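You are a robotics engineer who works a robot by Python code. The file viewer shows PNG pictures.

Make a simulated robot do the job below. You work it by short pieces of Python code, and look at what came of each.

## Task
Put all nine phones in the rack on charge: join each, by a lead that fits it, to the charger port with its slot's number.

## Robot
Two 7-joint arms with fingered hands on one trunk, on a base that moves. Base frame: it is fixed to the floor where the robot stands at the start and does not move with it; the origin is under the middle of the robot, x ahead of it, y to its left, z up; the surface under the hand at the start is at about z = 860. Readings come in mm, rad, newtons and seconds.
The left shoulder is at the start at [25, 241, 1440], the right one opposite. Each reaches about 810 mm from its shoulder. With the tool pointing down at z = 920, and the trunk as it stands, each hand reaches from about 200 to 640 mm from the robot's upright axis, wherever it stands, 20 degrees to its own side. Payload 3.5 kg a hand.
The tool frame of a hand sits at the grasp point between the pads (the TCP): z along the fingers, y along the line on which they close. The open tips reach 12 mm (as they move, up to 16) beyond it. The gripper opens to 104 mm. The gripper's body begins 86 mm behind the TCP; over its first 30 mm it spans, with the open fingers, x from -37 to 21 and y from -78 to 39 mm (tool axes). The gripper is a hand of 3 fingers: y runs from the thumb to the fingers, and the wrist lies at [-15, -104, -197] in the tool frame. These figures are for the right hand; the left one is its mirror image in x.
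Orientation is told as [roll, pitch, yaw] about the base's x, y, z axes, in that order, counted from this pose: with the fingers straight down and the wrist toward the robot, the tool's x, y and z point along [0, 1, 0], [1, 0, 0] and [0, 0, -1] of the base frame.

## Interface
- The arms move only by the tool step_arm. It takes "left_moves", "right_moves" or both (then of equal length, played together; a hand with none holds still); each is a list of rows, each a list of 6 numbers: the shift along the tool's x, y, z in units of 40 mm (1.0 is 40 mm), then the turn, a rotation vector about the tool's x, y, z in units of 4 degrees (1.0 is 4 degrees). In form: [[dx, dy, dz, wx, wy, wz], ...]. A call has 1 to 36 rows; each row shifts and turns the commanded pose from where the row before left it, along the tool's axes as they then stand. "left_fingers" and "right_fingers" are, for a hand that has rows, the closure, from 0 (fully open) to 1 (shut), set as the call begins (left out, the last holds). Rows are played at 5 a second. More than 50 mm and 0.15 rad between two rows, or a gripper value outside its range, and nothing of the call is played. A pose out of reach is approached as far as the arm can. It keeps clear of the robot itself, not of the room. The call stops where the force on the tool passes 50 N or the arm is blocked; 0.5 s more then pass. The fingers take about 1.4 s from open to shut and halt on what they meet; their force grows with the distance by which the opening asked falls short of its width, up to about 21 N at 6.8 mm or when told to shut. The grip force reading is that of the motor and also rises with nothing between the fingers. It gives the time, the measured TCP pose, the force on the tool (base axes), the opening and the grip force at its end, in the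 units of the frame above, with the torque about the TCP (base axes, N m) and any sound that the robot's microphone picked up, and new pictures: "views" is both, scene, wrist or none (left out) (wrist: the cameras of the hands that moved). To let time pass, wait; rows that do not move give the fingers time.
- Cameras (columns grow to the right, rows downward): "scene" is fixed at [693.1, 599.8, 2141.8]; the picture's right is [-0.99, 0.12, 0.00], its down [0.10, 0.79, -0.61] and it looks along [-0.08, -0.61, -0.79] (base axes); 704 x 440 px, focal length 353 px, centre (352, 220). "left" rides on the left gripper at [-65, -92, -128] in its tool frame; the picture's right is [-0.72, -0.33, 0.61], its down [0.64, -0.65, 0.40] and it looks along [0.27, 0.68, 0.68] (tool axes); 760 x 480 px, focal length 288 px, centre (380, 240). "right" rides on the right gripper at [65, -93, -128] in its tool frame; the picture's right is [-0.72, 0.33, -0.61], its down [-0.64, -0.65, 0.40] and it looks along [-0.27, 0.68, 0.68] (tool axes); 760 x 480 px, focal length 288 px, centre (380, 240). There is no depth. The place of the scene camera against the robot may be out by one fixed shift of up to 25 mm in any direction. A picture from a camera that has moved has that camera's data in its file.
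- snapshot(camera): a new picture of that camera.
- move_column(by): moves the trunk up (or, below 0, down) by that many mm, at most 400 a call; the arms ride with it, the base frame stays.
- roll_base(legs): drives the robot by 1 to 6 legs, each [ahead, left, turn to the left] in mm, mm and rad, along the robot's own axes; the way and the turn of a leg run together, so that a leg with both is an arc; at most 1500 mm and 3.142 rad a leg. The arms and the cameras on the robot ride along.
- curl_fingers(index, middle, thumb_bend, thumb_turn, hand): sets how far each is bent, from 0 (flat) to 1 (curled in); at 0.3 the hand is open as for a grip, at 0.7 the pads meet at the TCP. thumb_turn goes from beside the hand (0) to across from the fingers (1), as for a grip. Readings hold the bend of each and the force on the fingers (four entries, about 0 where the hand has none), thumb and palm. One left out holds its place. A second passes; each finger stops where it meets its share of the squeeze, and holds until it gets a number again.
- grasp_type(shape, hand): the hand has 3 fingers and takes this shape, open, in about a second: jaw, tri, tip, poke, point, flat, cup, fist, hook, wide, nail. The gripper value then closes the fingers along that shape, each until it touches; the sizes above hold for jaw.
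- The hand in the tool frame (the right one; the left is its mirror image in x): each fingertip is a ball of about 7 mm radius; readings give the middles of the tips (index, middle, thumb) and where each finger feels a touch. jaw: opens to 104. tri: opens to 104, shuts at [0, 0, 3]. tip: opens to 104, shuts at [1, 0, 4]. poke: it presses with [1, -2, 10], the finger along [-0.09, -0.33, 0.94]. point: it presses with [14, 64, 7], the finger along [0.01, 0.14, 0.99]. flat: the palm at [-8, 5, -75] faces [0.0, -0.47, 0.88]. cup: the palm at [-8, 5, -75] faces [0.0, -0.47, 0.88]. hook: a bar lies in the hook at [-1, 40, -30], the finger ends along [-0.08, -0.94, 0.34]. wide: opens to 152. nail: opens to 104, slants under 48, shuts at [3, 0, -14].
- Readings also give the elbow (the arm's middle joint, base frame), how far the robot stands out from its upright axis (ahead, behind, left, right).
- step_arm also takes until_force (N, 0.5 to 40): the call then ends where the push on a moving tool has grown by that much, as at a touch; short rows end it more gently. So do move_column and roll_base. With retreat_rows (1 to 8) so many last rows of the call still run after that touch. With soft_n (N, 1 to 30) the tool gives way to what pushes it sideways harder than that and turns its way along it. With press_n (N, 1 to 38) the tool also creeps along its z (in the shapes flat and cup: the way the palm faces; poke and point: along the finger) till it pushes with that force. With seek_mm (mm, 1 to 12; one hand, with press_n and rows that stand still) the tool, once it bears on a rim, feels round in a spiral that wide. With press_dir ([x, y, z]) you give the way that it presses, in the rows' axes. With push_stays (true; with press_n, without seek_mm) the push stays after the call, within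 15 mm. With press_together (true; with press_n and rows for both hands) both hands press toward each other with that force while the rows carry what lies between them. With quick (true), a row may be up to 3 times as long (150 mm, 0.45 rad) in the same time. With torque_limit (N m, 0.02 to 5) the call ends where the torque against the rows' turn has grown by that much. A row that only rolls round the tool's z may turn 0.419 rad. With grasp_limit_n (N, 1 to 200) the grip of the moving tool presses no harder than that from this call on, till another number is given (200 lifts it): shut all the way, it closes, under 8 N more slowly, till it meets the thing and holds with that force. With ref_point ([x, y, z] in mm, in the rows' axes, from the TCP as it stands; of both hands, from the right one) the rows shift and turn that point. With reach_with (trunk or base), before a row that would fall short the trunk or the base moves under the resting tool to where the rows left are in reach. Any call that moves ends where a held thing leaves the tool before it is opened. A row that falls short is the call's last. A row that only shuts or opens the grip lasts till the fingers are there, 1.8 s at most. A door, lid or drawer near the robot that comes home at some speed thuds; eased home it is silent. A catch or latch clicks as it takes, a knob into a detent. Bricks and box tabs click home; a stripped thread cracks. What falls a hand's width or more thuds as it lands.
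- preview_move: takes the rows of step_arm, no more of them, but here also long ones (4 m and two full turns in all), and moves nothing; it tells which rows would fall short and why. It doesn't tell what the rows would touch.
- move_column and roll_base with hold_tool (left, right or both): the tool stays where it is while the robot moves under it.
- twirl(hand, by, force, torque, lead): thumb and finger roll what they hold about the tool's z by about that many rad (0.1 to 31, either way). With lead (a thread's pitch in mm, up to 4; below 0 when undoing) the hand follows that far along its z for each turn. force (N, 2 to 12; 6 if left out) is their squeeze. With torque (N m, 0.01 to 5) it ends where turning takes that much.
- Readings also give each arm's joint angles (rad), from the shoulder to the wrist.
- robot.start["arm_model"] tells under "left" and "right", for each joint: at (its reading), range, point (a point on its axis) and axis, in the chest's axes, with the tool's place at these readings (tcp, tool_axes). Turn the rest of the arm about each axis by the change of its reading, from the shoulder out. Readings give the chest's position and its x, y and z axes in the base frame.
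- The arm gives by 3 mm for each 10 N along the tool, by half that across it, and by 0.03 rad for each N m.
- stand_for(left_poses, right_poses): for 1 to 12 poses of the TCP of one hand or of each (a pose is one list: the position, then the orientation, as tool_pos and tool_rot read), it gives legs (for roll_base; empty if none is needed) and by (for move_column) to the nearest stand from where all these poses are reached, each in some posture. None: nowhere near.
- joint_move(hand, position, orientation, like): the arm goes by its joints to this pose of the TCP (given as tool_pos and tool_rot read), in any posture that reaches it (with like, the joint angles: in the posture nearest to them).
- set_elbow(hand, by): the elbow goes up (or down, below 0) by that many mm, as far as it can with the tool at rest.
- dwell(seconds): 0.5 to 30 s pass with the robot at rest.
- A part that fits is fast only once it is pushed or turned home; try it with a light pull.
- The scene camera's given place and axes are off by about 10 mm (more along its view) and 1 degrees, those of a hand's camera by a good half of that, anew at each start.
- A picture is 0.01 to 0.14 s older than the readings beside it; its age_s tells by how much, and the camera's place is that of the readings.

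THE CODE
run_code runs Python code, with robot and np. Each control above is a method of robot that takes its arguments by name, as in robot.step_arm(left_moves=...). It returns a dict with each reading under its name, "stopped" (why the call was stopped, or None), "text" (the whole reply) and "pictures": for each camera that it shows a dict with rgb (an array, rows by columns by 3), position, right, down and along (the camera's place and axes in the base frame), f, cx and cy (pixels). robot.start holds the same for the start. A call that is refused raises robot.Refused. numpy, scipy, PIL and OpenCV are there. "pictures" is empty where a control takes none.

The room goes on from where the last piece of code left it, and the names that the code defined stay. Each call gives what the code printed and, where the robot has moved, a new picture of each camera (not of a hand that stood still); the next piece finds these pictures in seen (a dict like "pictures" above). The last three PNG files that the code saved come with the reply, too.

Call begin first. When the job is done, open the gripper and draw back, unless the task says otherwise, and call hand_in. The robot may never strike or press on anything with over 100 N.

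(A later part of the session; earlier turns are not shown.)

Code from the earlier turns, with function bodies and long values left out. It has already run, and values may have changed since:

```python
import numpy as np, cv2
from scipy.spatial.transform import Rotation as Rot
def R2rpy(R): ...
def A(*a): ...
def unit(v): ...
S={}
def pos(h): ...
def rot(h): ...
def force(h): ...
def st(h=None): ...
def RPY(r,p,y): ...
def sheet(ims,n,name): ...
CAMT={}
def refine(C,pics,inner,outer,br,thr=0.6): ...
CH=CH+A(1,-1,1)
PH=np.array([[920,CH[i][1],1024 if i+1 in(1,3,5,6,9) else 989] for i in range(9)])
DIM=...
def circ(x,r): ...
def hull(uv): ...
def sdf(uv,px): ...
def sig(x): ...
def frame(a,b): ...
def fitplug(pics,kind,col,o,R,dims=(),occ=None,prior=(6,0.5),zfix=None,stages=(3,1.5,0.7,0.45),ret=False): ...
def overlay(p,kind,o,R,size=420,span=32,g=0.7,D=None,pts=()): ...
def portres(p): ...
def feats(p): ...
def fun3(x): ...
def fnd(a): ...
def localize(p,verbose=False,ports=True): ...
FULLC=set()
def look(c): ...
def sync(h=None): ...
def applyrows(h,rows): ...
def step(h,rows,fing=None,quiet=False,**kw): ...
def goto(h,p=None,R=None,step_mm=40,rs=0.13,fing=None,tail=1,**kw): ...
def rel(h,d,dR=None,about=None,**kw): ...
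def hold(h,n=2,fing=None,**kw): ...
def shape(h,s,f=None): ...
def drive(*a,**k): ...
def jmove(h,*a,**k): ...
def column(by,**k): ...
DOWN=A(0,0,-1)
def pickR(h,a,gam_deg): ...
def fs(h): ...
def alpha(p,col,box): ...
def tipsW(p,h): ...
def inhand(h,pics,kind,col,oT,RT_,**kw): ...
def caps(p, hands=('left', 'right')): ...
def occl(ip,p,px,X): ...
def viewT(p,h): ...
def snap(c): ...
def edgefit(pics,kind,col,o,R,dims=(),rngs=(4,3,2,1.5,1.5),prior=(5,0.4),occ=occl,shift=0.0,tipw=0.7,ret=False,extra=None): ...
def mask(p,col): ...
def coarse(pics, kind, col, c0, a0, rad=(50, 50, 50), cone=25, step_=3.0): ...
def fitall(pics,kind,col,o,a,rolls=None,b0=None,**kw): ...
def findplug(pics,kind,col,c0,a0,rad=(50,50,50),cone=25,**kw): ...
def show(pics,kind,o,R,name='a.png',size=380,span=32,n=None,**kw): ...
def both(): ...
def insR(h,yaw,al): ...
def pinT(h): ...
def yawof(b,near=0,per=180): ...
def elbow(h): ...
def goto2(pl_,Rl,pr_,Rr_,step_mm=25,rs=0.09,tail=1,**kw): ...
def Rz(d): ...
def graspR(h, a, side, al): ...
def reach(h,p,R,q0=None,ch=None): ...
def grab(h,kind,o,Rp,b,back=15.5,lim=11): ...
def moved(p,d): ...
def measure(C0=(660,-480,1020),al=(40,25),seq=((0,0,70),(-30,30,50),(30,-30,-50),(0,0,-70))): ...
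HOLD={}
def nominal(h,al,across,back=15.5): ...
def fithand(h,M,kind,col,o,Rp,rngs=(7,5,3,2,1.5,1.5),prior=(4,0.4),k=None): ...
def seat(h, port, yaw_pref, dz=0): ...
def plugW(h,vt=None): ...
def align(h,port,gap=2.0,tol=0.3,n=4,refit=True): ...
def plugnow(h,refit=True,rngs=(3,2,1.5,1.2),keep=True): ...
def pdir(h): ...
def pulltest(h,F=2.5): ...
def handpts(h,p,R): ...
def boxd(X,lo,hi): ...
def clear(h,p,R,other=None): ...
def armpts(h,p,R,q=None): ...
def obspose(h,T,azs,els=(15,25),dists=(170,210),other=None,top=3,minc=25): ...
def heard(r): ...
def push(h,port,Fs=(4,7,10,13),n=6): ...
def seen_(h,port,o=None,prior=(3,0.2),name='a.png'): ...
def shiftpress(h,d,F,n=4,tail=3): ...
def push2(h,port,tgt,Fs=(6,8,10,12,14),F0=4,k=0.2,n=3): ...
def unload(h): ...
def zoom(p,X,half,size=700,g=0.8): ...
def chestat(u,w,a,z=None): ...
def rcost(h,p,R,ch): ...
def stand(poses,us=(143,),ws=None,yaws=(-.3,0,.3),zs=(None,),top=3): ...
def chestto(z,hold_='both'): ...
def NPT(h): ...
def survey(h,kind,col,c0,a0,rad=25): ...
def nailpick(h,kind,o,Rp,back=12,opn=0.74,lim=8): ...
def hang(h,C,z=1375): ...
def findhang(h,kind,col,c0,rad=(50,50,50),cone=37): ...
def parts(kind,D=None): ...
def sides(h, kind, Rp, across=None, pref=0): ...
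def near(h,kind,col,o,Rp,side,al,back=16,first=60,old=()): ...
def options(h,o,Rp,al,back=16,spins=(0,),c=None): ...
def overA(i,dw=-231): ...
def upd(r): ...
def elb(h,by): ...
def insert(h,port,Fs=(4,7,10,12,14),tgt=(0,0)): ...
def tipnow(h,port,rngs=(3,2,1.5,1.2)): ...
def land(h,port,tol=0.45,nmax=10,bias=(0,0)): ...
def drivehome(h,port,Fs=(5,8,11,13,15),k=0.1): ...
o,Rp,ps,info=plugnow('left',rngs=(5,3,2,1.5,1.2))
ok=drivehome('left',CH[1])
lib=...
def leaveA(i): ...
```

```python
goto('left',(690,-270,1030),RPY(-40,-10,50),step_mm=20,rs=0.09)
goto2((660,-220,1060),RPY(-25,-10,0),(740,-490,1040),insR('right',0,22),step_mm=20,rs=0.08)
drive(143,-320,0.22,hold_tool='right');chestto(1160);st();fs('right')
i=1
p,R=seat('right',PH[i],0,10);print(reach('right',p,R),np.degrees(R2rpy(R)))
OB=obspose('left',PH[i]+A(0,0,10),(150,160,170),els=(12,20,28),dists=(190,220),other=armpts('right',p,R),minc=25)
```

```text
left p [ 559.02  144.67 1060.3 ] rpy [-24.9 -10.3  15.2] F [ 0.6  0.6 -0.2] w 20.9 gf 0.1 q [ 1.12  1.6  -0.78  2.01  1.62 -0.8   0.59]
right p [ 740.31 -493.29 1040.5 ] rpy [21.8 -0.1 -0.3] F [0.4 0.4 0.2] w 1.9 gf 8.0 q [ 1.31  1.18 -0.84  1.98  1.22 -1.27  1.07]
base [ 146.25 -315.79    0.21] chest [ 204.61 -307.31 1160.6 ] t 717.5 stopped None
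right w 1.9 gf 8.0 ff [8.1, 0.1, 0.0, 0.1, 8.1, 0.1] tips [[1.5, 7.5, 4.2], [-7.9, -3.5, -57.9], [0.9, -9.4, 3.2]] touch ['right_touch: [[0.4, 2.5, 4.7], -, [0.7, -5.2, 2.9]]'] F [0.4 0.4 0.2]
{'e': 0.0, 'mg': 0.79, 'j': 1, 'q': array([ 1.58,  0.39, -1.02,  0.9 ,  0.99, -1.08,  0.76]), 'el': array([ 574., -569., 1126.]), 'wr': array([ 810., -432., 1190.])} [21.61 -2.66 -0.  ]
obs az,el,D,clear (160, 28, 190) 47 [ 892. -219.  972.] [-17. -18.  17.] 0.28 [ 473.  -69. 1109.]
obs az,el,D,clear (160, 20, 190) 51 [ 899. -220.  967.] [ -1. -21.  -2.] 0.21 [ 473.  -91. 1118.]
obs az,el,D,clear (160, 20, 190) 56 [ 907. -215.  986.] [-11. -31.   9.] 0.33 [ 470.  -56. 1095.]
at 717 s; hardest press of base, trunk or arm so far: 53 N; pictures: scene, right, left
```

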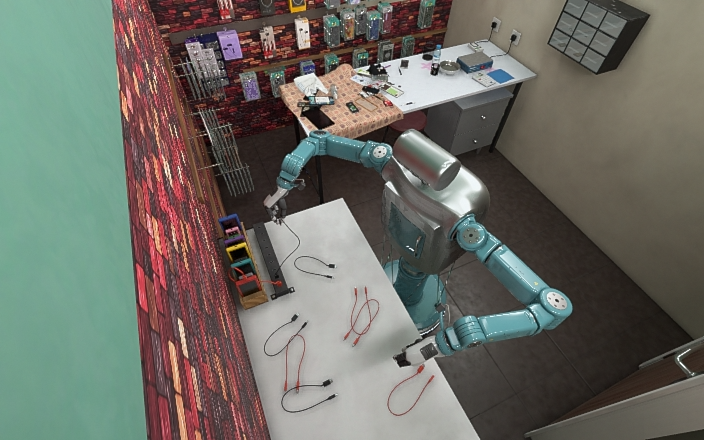

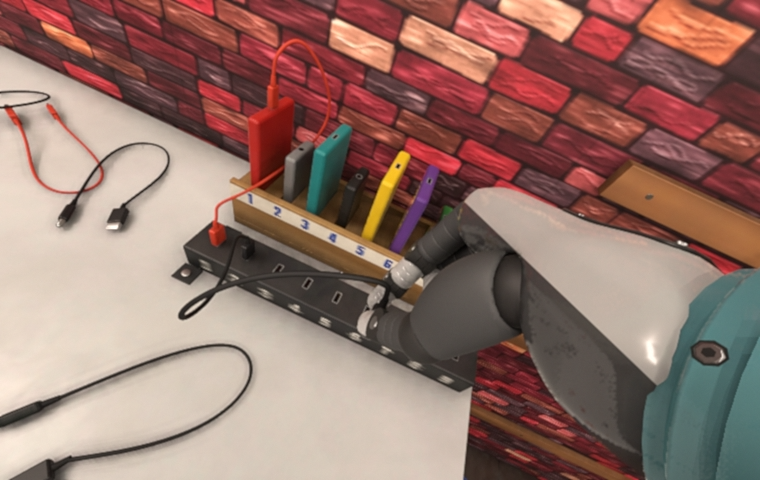

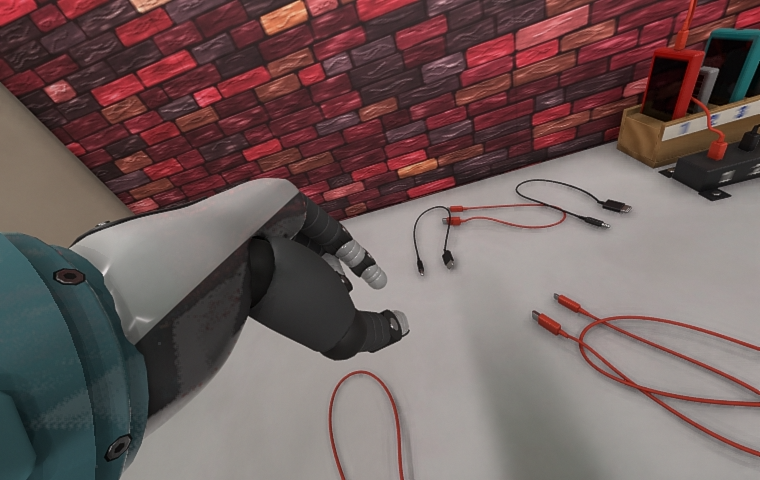

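```python
import glob
import re
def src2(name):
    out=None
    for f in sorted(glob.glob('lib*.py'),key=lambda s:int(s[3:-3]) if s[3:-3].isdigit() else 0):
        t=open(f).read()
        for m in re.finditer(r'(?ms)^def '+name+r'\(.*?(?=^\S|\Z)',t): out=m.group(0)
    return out
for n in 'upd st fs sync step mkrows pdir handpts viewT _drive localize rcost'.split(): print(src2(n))
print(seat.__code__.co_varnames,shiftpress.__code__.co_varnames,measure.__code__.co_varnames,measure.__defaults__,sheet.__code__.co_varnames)
st();fs('right');print(HOLD['right'],[ (o[0].round(),np.degrees(R2rpy(o[1])).round()) for o in OB])
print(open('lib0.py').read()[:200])
```

```text
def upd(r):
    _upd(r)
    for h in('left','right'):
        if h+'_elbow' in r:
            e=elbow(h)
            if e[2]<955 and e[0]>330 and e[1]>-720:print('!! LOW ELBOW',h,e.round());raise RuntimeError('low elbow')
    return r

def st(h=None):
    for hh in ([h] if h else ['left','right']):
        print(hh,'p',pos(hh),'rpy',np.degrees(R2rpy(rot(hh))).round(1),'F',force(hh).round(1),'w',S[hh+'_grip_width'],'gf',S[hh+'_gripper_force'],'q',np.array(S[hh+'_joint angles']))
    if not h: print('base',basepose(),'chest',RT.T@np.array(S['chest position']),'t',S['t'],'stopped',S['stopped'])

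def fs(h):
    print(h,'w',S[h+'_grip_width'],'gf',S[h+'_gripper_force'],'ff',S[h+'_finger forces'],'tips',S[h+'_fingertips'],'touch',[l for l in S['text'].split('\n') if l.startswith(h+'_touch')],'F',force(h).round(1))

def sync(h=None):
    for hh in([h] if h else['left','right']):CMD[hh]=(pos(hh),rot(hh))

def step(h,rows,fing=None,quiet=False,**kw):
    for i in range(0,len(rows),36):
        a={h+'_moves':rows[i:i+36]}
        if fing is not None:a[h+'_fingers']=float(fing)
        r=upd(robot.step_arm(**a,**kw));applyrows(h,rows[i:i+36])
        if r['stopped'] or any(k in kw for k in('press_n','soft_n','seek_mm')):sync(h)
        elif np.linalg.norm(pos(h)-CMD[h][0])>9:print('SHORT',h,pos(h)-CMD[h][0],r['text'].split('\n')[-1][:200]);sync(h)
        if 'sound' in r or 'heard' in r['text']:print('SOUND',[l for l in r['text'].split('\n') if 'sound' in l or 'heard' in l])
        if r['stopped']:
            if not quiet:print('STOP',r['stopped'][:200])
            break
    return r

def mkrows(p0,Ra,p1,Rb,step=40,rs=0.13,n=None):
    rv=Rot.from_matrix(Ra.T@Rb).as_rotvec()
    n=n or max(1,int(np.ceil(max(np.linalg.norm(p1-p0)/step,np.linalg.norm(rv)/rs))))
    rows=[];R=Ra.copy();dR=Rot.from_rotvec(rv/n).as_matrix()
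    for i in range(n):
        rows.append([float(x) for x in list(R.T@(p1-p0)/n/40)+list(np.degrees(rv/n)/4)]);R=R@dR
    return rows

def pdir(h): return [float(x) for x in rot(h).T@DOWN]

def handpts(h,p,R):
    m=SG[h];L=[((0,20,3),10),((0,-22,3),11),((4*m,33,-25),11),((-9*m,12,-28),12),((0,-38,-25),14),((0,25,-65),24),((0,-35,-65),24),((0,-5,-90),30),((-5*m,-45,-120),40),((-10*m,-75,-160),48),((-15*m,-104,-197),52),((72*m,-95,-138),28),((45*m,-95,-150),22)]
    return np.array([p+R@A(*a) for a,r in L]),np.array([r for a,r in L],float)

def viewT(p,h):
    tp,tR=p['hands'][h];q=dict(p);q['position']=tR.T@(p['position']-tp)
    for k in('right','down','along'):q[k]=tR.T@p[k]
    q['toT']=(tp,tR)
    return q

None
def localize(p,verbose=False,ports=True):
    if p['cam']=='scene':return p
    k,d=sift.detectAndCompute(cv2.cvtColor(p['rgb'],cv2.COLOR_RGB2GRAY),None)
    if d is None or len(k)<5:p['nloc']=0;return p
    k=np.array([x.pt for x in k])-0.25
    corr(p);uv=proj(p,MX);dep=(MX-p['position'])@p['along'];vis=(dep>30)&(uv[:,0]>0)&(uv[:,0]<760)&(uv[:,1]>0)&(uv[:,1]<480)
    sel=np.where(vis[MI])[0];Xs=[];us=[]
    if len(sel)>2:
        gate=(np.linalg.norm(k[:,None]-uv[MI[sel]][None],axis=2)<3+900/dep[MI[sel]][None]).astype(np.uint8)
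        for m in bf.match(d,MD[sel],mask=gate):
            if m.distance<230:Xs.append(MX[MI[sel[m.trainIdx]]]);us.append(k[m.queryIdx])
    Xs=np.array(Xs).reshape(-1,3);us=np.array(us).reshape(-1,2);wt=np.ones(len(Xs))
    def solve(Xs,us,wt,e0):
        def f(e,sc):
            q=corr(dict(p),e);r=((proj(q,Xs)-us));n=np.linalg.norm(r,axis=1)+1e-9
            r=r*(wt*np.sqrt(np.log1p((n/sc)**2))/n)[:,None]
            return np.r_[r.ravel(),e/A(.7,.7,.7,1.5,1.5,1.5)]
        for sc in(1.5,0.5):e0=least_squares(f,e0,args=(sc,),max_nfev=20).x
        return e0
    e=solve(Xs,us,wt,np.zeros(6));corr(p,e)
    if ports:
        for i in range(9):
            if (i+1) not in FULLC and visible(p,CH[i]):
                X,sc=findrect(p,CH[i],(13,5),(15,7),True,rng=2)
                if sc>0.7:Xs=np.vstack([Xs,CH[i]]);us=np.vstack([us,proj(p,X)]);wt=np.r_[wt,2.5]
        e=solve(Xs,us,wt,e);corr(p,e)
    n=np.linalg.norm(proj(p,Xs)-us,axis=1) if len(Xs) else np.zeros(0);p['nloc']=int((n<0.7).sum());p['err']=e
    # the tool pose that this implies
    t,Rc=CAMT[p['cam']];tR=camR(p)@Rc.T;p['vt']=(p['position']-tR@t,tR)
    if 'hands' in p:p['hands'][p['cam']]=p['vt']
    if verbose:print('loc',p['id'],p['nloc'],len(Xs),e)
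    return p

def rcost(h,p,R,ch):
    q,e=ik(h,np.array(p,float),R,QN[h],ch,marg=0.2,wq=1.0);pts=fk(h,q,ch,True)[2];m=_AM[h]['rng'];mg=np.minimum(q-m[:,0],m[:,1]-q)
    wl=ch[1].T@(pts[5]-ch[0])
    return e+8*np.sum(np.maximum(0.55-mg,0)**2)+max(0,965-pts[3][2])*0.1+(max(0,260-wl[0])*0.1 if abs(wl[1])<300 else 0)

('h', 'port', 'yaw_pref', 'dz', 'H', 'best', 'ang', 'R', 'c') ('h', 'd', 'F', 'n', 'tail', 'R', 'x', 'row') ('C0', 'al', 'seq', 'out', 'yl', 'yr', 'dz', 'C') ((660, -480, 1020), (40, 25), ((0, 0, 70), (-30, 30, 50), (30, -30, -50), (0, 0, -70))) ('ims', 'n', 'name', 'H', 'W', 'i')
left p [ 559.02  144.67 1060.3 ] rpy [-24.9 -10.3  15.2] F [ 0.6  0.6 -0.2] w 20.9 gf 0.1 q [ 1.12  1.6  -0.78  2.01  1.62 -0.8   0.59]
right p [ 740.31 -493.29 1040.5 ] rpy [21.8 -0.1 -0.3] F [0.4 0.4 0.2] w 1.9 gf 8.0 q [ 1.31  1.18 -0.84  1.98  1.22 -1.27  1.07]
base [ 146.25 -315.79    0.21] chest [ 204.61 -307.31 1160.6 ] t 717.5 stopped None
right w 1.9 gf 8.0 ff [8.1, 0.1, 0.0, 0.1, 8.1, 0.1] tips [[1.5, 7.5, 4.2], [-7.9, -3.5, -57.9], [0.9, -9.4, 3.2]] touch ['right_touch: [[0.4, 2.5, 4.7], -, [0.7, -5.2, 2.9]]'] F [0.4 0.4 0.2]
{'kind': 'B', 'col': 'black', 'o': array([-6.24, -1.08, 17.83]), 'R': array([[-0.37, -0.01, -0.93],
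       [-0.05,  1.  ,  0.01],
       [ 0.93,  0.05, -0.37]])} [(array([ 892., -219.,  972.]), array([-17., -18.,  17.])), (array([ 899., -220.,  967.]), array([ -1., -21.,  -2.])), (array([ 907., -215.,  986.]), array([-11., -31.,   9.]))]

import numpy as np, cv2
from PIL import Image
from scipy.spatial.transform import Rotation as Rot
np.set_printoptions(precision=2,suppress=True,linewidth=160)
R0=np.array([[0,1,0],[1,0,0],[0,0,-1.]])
at 717 s; hardest press of base, trunk or arm so far: 53 N; pictures: none, as the robot has not moved
```

```python
i=1
p,R=seat('right',PH[i],0,60);print(p,np.degrees(R2rpy(R)),reach('right',p,R))
goto('right',(790,-420,1085),R,step_mm=15,tail=0,until_force=None) if False else goto('right',(790,-420,1085),R,step_mm=15,tail=0)
goto('right',(870,-355,1095),R,step_mm=15,tail=0)
goto('right',p,R,step_mm=12,tail=2);fs('right')
goto('left',(760,-60,1020),RPY(-15,-30,-10),step_mm=25)
goto('left',OB[0][0]+A(-20,50,20),OB[0][1],step_mm=20,tail=0)
goto('left',*OB[0],step_mm=12,tail=3)
o,Rp,ps,info=plugnow('right',rngs=(5,3,2,1.5,1.2));print(o-PH[i],info);st()
show(ps,'B',o,Rp,size=480,span=70,pts=[PH[i]])
```

```text
[ 922.37 -344.93 1066.69] [21.61 -2.66 -0.  ] {'e': 0.0, 'mg': 0.77, 'j': 1, 'q': array([ 1.67,  0.37, -1.01,  0.85,  1.02, -1.16,  0.73]), 'el': array([ 576., -561., 1154.]), 'wr': array([ 810., -432., 1240.])}
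right w 1.9 gf 7.8 ff [8.1, 0.0, 0.0, 0.1, 8.1, 0.0] tips [[1.5, 7.5, 4.2], [-7.9, -3.5, -57.9], [-0.7, -9.6, 2.4]] touch ['right_touch: [[0.6, 4.2, 3.8], -, [1.0, -5.0, 2.7]]'] F [-0.1 -0.4  0.4]
[-2.2  -1.78 57.87] {'n': 81, 'med': 0.2, 'good': 69, 'dpin': [-1.2, -0.9, 0.7], 'da': [2.6, -0.0, -4.3], 'nloc': (137, 177)}
left p [ 893.35 -221.32  972.  ] rpy [-16.9 -18.2  17. ] F [-0.5  0.4  0.3] w 20.9 gf 0.1 q [ 1.51 -0.14 -1.17  0.69  0.45 -0.86  1.12]
right p [ 920.91 -345.96 1065.6 ] rpy [21.8 -2.7 -0. ] F [ 0.3 -0.6 -1.4] w 2.3 gf 8.0 q [ 1.66  0.37 -0.98  0.87  1.   -1.17  0.73]
base [ 146.25 -315.79    0.21] chest [ 205.06 -306.5  1159.9 ] t 729.7 stopped None
at 730 s; hardest press of base, trunk or arm so far: 53 N; pictures: scene, right, left, a.png
```

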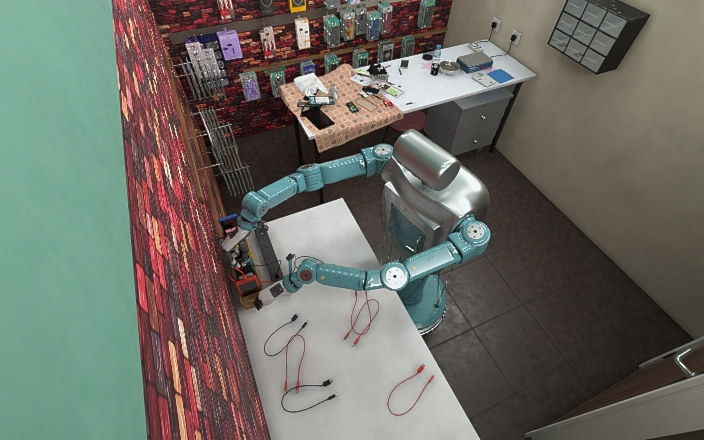

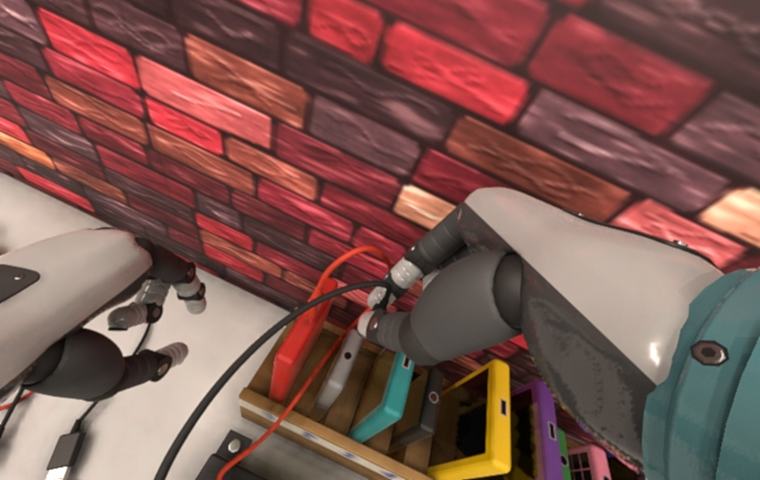

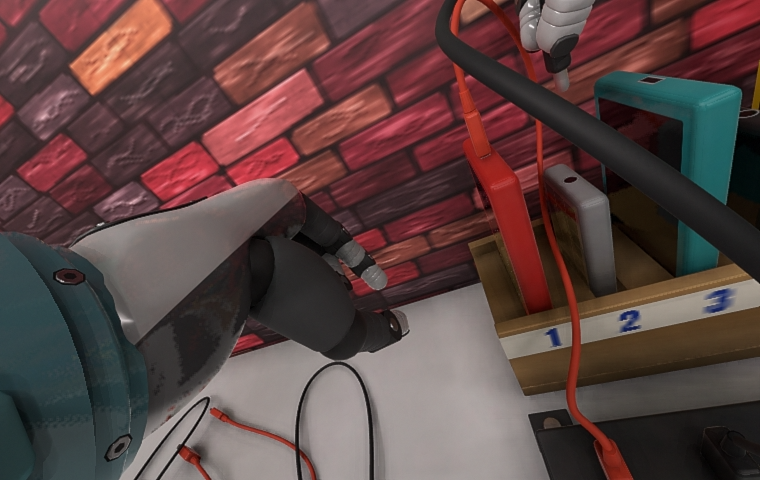

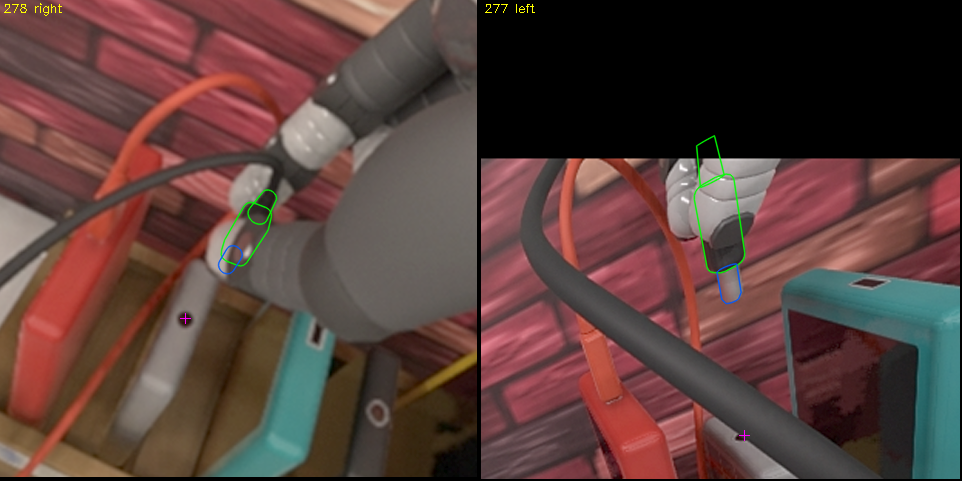

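```python
t,Rc=CAMT['left'];print('cam',pos('left')+rot('left')@t)
rel('left',(0,22,12),step_mm=10,tail=2);fs('right')
p,R=seat('right',PH[1],0,30);print(np.degrees(R2rpy(R)))
goto('right',p,R,step_mm=8,rs=0.04,tail=3)
o,Rp,ps,info=plugnow('right',rngs=(5,3,2,1.5,1.2));print(o-PH[i],Rp[:,0],info);fs('right')
show(ps,'B',o,Rp,size=480,span=45,pts=[PH[i]])
```

```text
cam [ 765.61 -288.67 1086.43]
right w 2.3 gf 7.9 ff [7.1, 0.0, 0.0, 0.0, 7.1, 0.0] tips [[0.6, 7.1, 4.3], [-7.9, -3.5, -57.9], [-0.5, -10.1, 2.6]] touch ['right_touch: [[0.6, 2.7, 3.9], -, [0.3, -6.4, 3.0]]'] F [-0.7 -0.2  0. ]
[21.93 -3.5   0.  ]
[-1.35 -1.55 29.65] [-0.01  0.   -1.  ] {'n': 52, 'med': 0.2, 'good': 45, 'dpin': [0.2, 0.1, -0.4], 'da': [0.5, 0.3, -0.6], 'nloc': (133, 152)}
right w 2.3 gf 8.0 ff [7.1, 0.0, 0.0, 0.0, 7.1, 0.1] tips [[0.6, 7.1, 4.3], [-7.9, -3.5, -57.9], [-0.5, -10.1, 2.6]] touch ['right_touch: [[1.1, 3.7, 4.3], -, [-0.6, -5.9, 2.8]]'] F [ 0.5 -0.2 -0.5]
at 733 s; hardest press of base, trunk or arm so far: 53 N; pictures: scene, right, left, a.png
```

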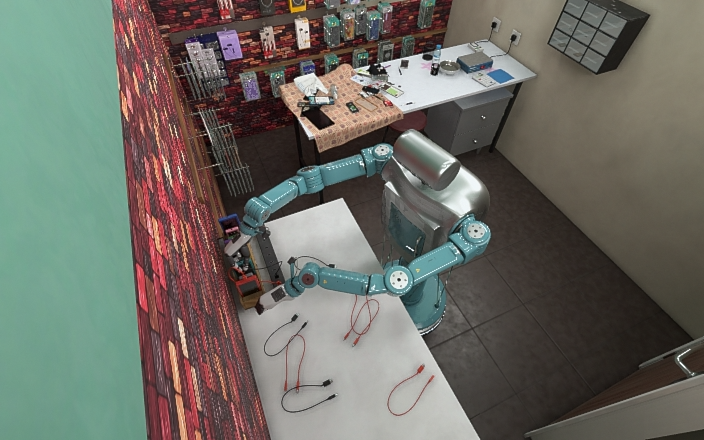

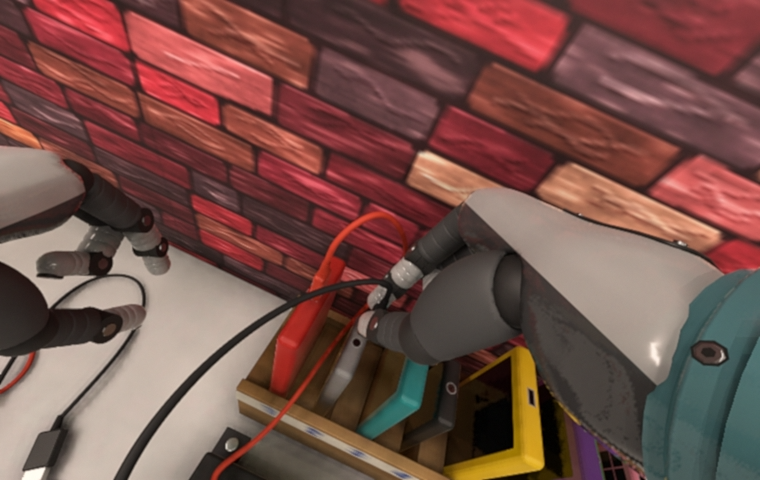

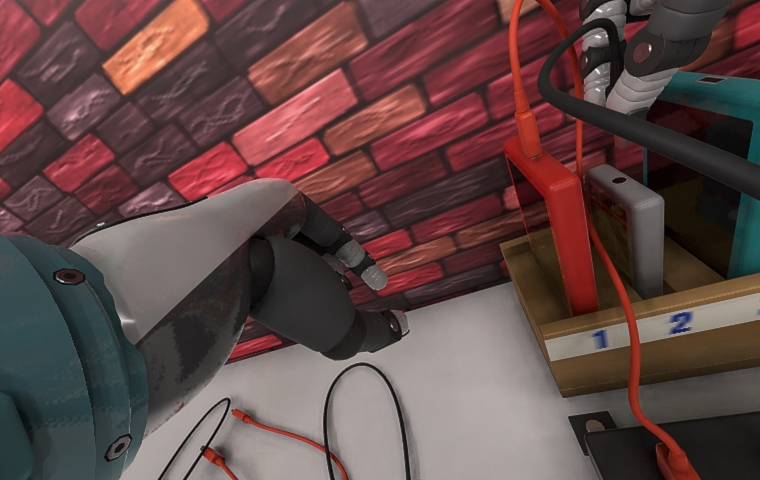

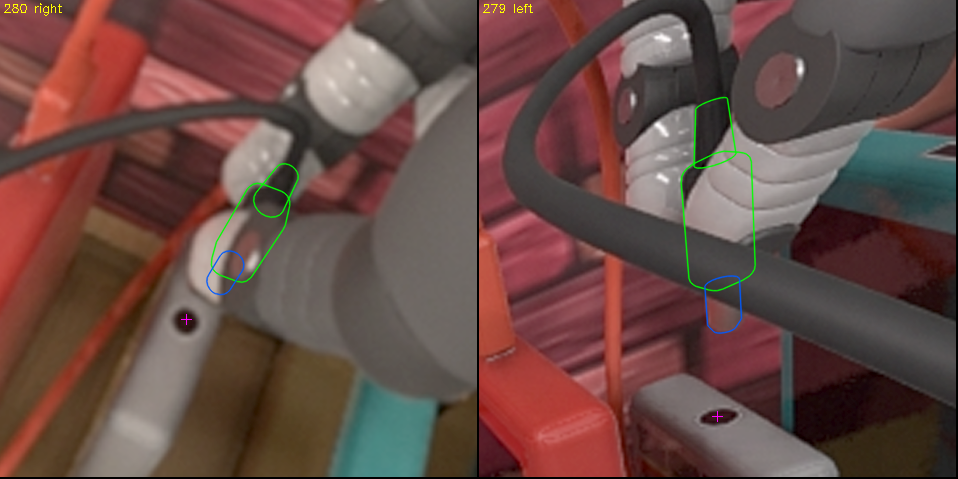

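```python
rel('left',(5,0,20),step_mm=10,tail=1)
rel('right',(1.3,1.5,-14),step_mm=3,tail=3,until_force=2.5)
o,Rp,ps,info=plugnow('right',rngs=(4,3,2,1.5,1.2));print(o-PH[i],Rp[:,0],info);fs('right')
show(ps,'B',o,Rp,size=480,span=45,pts=[PH[i]])
```

```text
[ 1.05  0.36 15.5 ] [ 0.01 -0.01 -1.  ] {'n': 69, 'med': 0.23, 'good': 57, 'dpin': [-0.1, 0.0, 0.2], 'da': [-0.9, -1.0, -0.4], 'nloc': (128, 180)}
right w 1.3 gf 8.0 ff [7.8, 0.1, 0.1, 0.0, 7.8, 0.0] tips [[0.6, 7.1, 4.3], [-7.9, -3.5, -57.9], [0.0, -9.9, 3.2]] touch ['right_touch: [[0.7, 2.7, 4.0], -, [1.4, -6.4, 2.9]]'] F [-0.4  0.7 -0.1]
at 736 s; hardest press of base, trunk or arm so far: 53 N; pictures: scene, right, left, a.png
```

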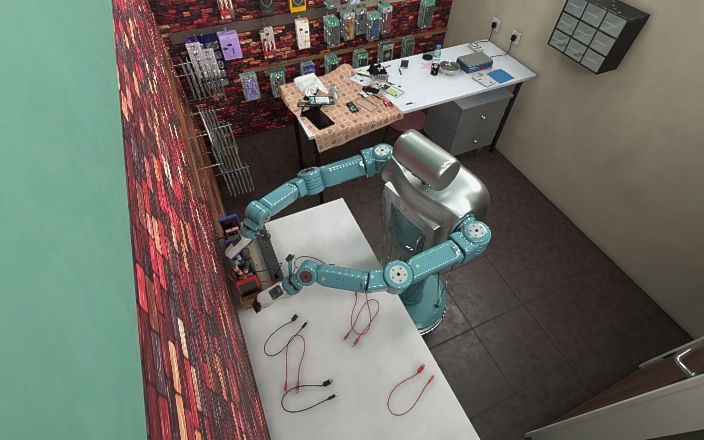

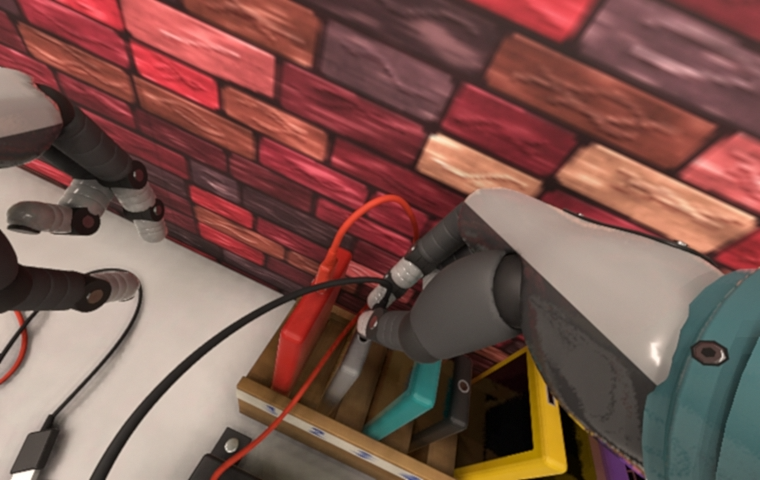

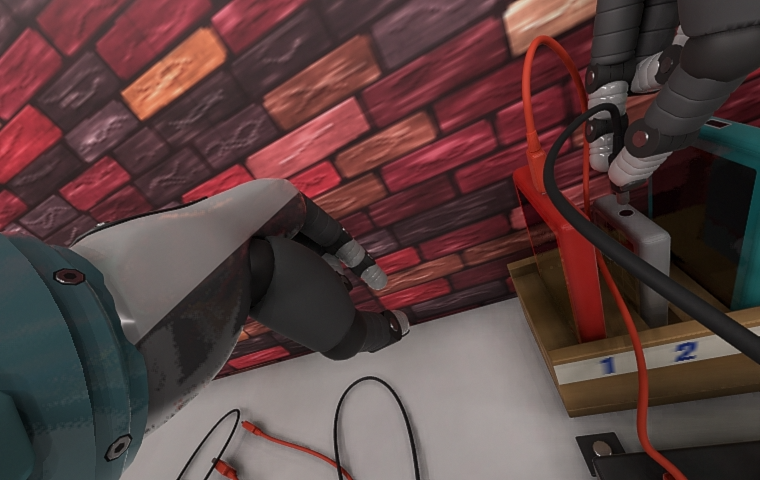

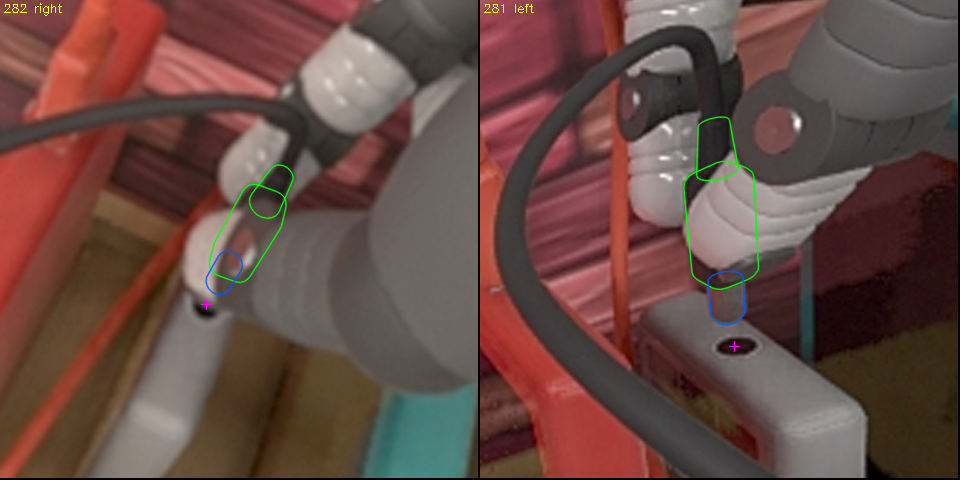

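```python
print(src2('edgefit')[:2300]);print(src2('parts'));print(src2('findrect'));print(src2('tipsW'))
ob=ps[1];sheet([zoom(ob,PH[1]+A(0,0,8),22,700),zoom(ps[0],PH[1]+A(0,0,8),22,700)],2,'a.png');print(ob['position'])
```

```text
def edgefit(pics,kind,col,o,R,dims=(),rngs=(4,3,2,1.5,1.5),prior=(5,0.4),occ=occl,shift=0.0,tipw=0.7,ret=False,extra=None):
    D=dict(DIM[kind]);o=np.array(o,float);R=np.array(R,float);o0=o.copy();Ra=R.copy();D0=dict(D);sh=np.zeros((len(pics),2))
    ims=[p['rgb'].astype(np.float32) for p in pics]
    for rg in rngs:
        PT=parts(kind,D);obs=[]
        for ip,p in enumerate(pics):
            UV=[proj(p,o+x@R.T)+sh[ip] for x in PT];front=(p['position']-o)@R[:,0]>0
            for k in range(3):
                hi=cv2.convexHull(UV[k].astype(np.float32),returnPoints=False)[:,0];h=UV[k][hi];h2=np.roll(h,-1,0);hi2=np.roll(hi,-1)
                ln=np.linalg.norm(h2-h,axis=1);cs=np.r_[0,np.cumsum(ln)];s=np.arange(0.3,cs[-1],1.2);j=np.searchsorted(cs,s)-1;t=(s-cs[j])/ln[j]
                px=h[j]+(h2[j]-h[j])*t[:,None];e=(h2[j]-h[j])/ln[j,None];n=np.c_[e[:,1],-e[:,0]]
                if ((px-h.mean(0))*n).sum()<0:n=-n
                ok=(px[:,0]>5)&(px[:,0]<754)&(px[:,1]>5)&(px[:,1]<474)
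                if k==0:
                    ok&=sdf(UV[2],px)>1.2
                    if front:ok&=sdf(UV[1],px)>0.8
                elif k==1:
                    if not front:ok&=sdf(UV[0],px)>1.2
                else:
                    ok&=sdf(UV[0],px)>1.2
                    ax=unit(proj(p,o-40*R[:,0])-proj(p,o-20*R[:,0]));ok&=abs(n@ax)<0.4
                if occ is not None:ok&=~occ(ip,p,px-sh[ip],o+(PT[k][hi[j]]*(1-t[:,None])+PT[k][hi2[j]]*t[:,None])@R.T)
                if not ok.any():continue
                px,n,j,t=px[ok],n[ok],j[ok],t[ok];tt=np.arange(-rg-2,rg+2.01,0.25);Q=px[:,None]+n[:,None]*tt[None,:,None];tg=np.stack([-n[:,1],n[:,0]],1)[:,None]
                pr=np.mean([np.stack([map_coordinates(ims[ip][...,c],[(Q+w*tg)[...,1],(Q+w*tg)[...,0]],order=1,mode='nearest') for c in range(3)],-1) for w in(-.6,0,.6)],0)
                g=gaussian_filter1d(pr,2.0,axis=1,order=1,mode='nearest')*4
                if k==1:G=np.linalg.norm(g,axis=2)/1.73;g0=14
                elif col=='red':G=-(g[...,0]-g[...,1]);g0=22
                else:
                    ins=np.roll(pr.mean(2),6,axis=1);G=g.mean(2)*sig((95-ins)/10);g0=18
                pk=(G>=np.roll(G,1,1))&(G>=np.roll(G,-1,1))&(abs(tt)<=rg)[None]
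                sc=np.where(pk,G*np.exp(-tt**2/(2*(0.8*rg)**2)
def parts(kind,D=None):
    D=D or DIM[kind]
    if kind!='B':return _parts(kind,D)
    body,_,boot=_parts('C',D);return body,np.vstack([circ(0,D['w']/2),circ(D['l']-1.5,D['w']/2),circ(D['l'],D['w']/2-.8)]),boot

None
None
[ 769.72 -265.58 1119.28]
at 736 s; hardest press of base, trunk or arm so far: 53 N; pictures: a.png
```

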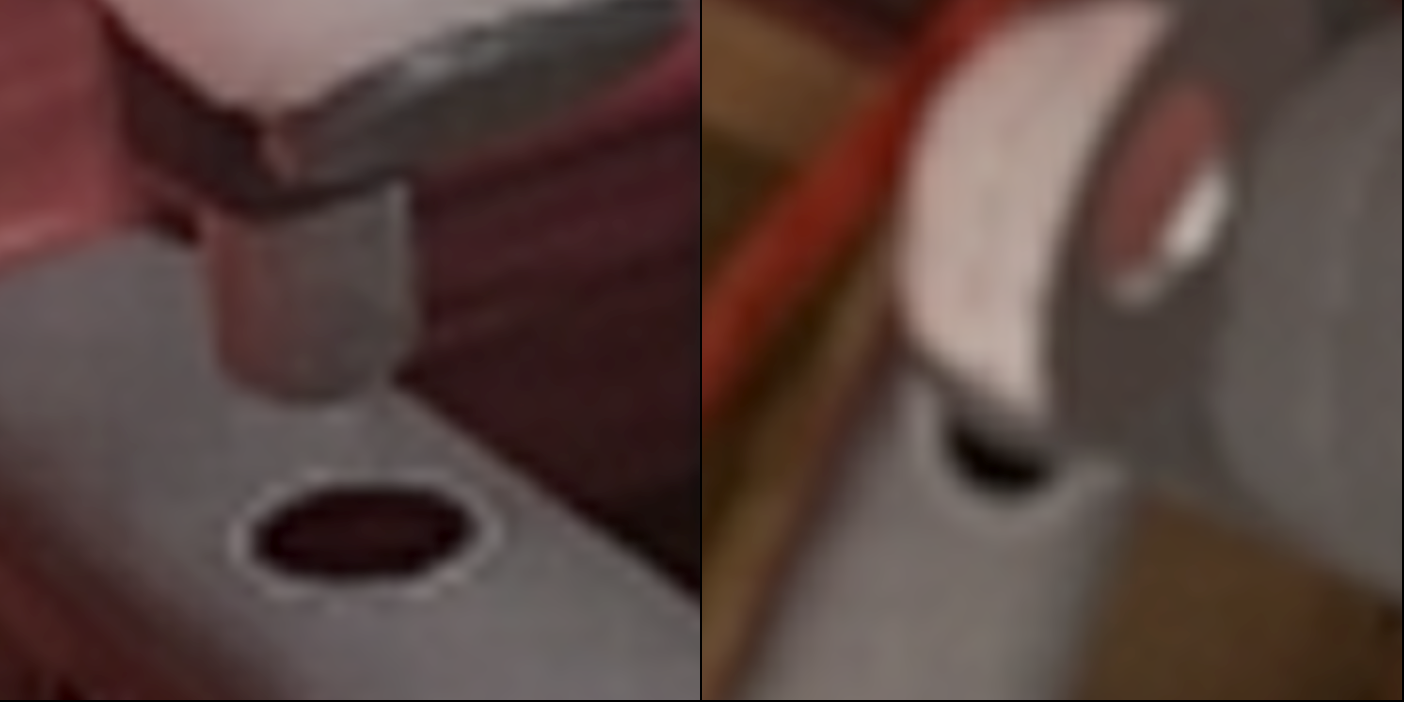

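```python
code='''
def plugmulti(h,offs,rngs=(3,2,1.5,1.2),keep=True,back=True):
    o_='left' if h=='right' else 'right';H=HOLD[h];V=[];tot=A(0,0,0)
    for d in offs:
        if np.any(d):rel(o_,A(*d)-tot,step_mm=15,tail=3);tot=A(*d)
        a,b=both();V.append((a,b) if h=='left' else (b,a))
    if back and np.any(tot):rel(o_,-tot,step_mm=15,tail=3)
    o0,Ra=H['o'],H['R'];pp=Ra.T@(pinT(h)-o0)
    def extra(o2,R2):
        rv=Rot.from_matrix(R2@Ra.T).as_rotvec();return np.r_[(o2+R2@pp-pinT(h))/0.6,rv@Ra[:,0]/0.06,rv@np.cross(Ra[:,0],[0,1,0])/0.06,rv[1]/0.1]
    o,Rp,info=edgefit([viewT(V[0][0],h)]+[viewT(v[1],h) for v in V],H['kind'],H['col'],o0,Ra,prior=(9,1),rngs=rngs,extra=extra)
    info['dpin']=(o+Rp@pp-pinT(h)).round(1).tolist();info['da']=np.degrees(Rot.from_matrix(Rp@Ra.T).as_rotvec()).round(1).tolist();info['nloc']=[v[1]['nloc'] for v in V]
    if keep:H['o'],H['R']=o,Rp
    return (*plugW(h,V[0][0]['vt']),[v[1] for v in V],info)
'''
open('lib31.py','w').write(code);exec(code)
o,Rp,ps,info=plugmulti('right',[(0,0,0),(0,0,-50),(0,10,-80)],back=False);print(o-PH[1],o+9.4*Rp[:,0]-PH[1],Rp[:,0],info);fs('right');st('left')
show(ps,'B',o,Rp,size=450,span=28,pts=[PH[i]])
```

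```text
[ 1.93  0.01 14.92] [ 2.23 -0.18  5.53] [ 0.03 -0.02 -1.  ] {'n': 216, 'med': 0.2, 'good': 163, 'dpin': [-0.4, 0.4, 0.5], 'da': [-0.3, -0.4, -2.5], 'nloc': [179, 140, 105]}
right w 1.3 gf 8.2 ff [7.9, 0.1, 0.0, 0.1, 7.8, 0.1] tips [[0.6, 7.1, 4.3], [-7.9, -3.5, -57.9], [0.0, -9.9, 3.2]] touch ['right_touch: [[1.8, 3.3, 3.9], -, [1.4, -6.5, 3.0]]'] F [-0.1  0.4  0.5]
left p [ 896.62 -187.88  923.2 ] rpy [-16.8 -18.   17. ] F [ 0.1  0.2 -0.3] w 20.9 gf 0.0 q [ 1.53 -0.07 -1.47  0.65  0.62 -0.68  1.25]
at 738 s; hardest press of base, trunk or arm so far: 53 N; pictures: scene, left, a.png
```

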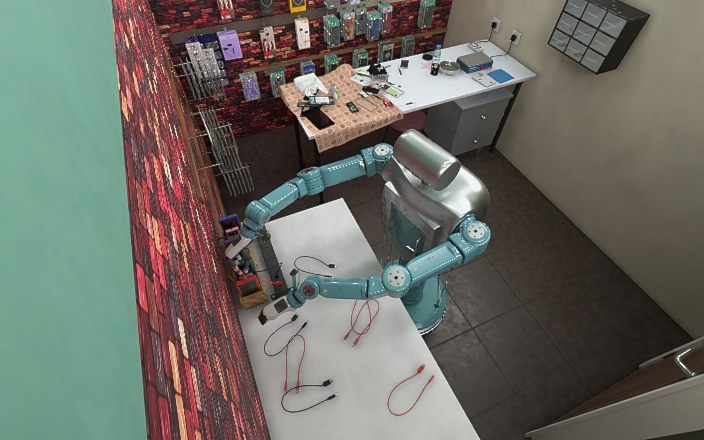

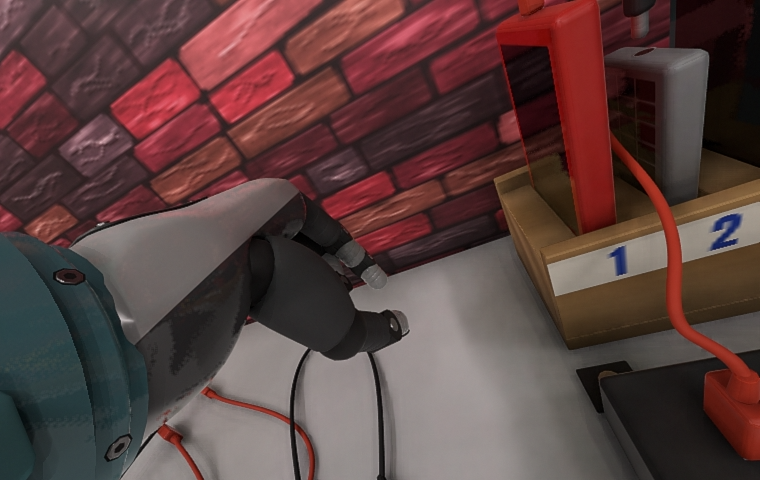

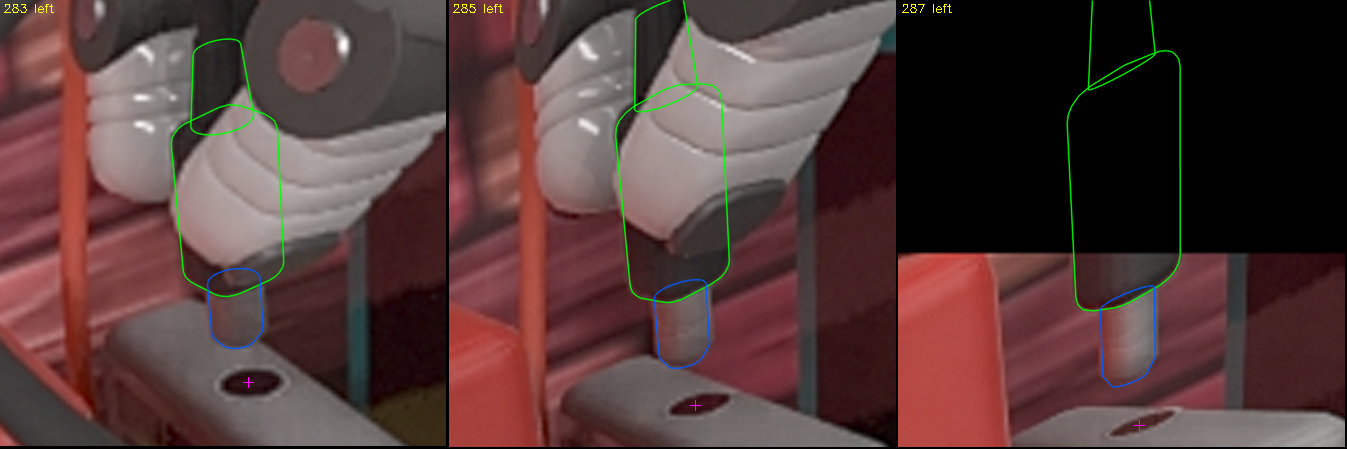

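```python
rel('left',(0,-10,30),step_mm=15,tail=1)
tip=o+9.4*Rp[:,0];dR=frame(DOWN,Rp[:,1])@Rp.T
rel('right',PH[1]+A(0,0,2.8)-tip,dR,about=tip,step_mm=3,rs=0.02,tail=3)
o,Rp,ps,info=plugmulti('right',[(0,0,0),(0,0,50),(0,5,-22)]);print(o-PH[1],o+9.4*Rp[:,0]-PH[1],Rp[:,0],info);fs('right')
show(ps,'B',o,Rp,size=450,span=22,pts=[PH[i]])
```

```text
[-0.5  -0.15 13.07] [-0.55 -0.17  3.67] [-0. -0. -1.] {'n': 257, 'med': 0.25, 'good': 182, 'dpin': [-0.0, 0.0, -0.0], 'da': [0.8, 0.1, -0.8], 'nloc': [137, 175, 119]}
right w 1.3 gf 8.2 ff [7.8, 0.0, 0.0, 0.1, 7.9, 0.0] tips [[0.6, 7.1, 4.3], [-7.9, -3.5, -57.9], [0.0, -9.9, 3.2]] touch ['right_touch: [[1.2, 2.5, 4.3], -, [1.6, -6.0, 2.6]]'] F [-0.1  0.1 -0.2]
at 745 s; hardest press of base, trunk or arm so far: 53 N; pictures: scene, left, a.png
```

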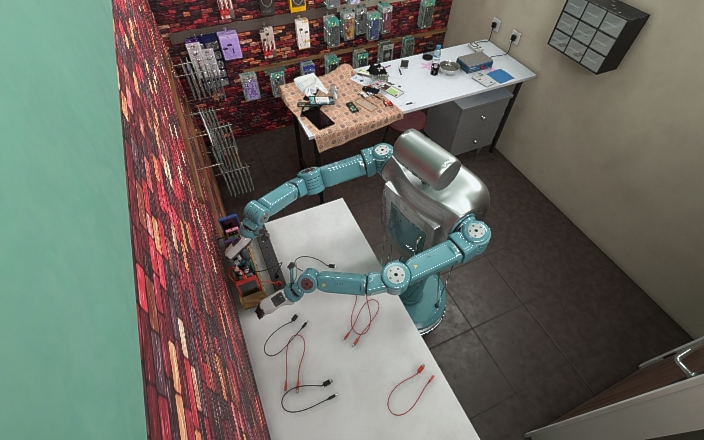

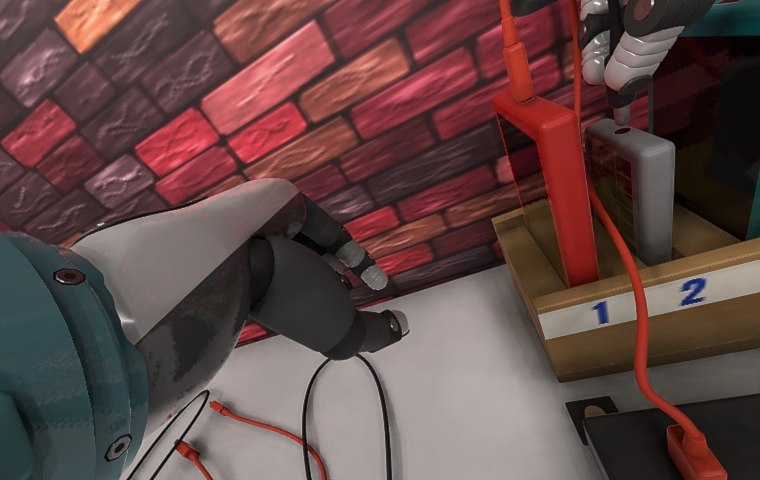

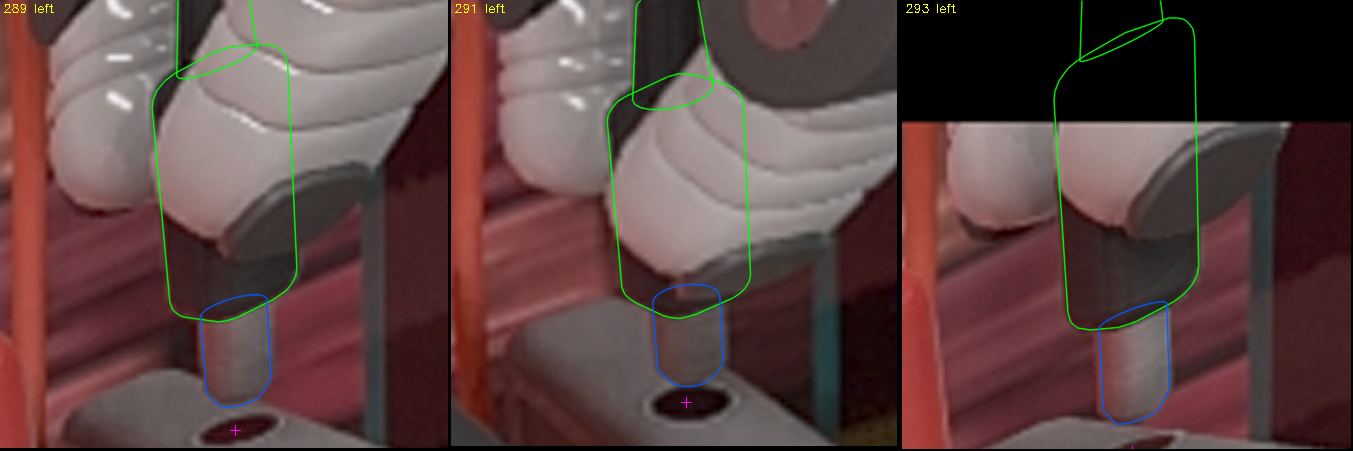

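```python
port=PH[1]+A(0,-0.25,0)
rel('right',(0.45,-0.1,-2.2),step_mm=2,tail=2)
e,dR,rv,X=tipnow('right',port);print(e,rv,X[3])
rel('right',A(-e[0]*.5,-e[1]*.5,-max(e[2],0)-3.5),step_mm=0.8,tail=0,until_force=2,quiet=True);print(force('right'));hold('right',3,press_n=2.5,press_dir=pdir('right'))
e,dR,rv,X=tipnow('right',port);print(e,rv,X[3]);fs('right')
show(X[2],'B',X[0],X[1],size=480,span=22,pts=[port])
```

```text
[0.16 0.08 0.98] [-0.18 -0.56  0.  ] {'n': 94, 'med': 0.13, 'good': 76, 'dpin': [0.1, -0.1, 0.0], 'da': [0.2, 0.3, 0.6], 'nloc': (123, 139)}
[-0.77 -0.5  -0.3 ]
[ 0.05  0.11 -1.8 ] [ 0.4  -1.21 -0.  ] {'n': 81, 'med': 0.11, 'good': 63, 'dpin': [0.3, 0.1, -0.2], 'da': [0.7, -0.6, -0.1], 'nloc': (113, 145)}
right w 1.3 gf 8.0 ff [7.9, 0.0, 0.0, 0.0, 8.2, 0.0] tips [[0.6, 7.1, 4.3], [-7.9, -3.5, -57.9], [0.0, -9.9, 3.2]] touch ['right_touch: [[0.7, 2.7, 4.4], -, [0.4, -5.4, 4.5]]'] F [-0.6  0.5  3.1]
at 749 s; hardest press of base, trunk or arm so far: 53 N; pictures: scene, right, a.png
```

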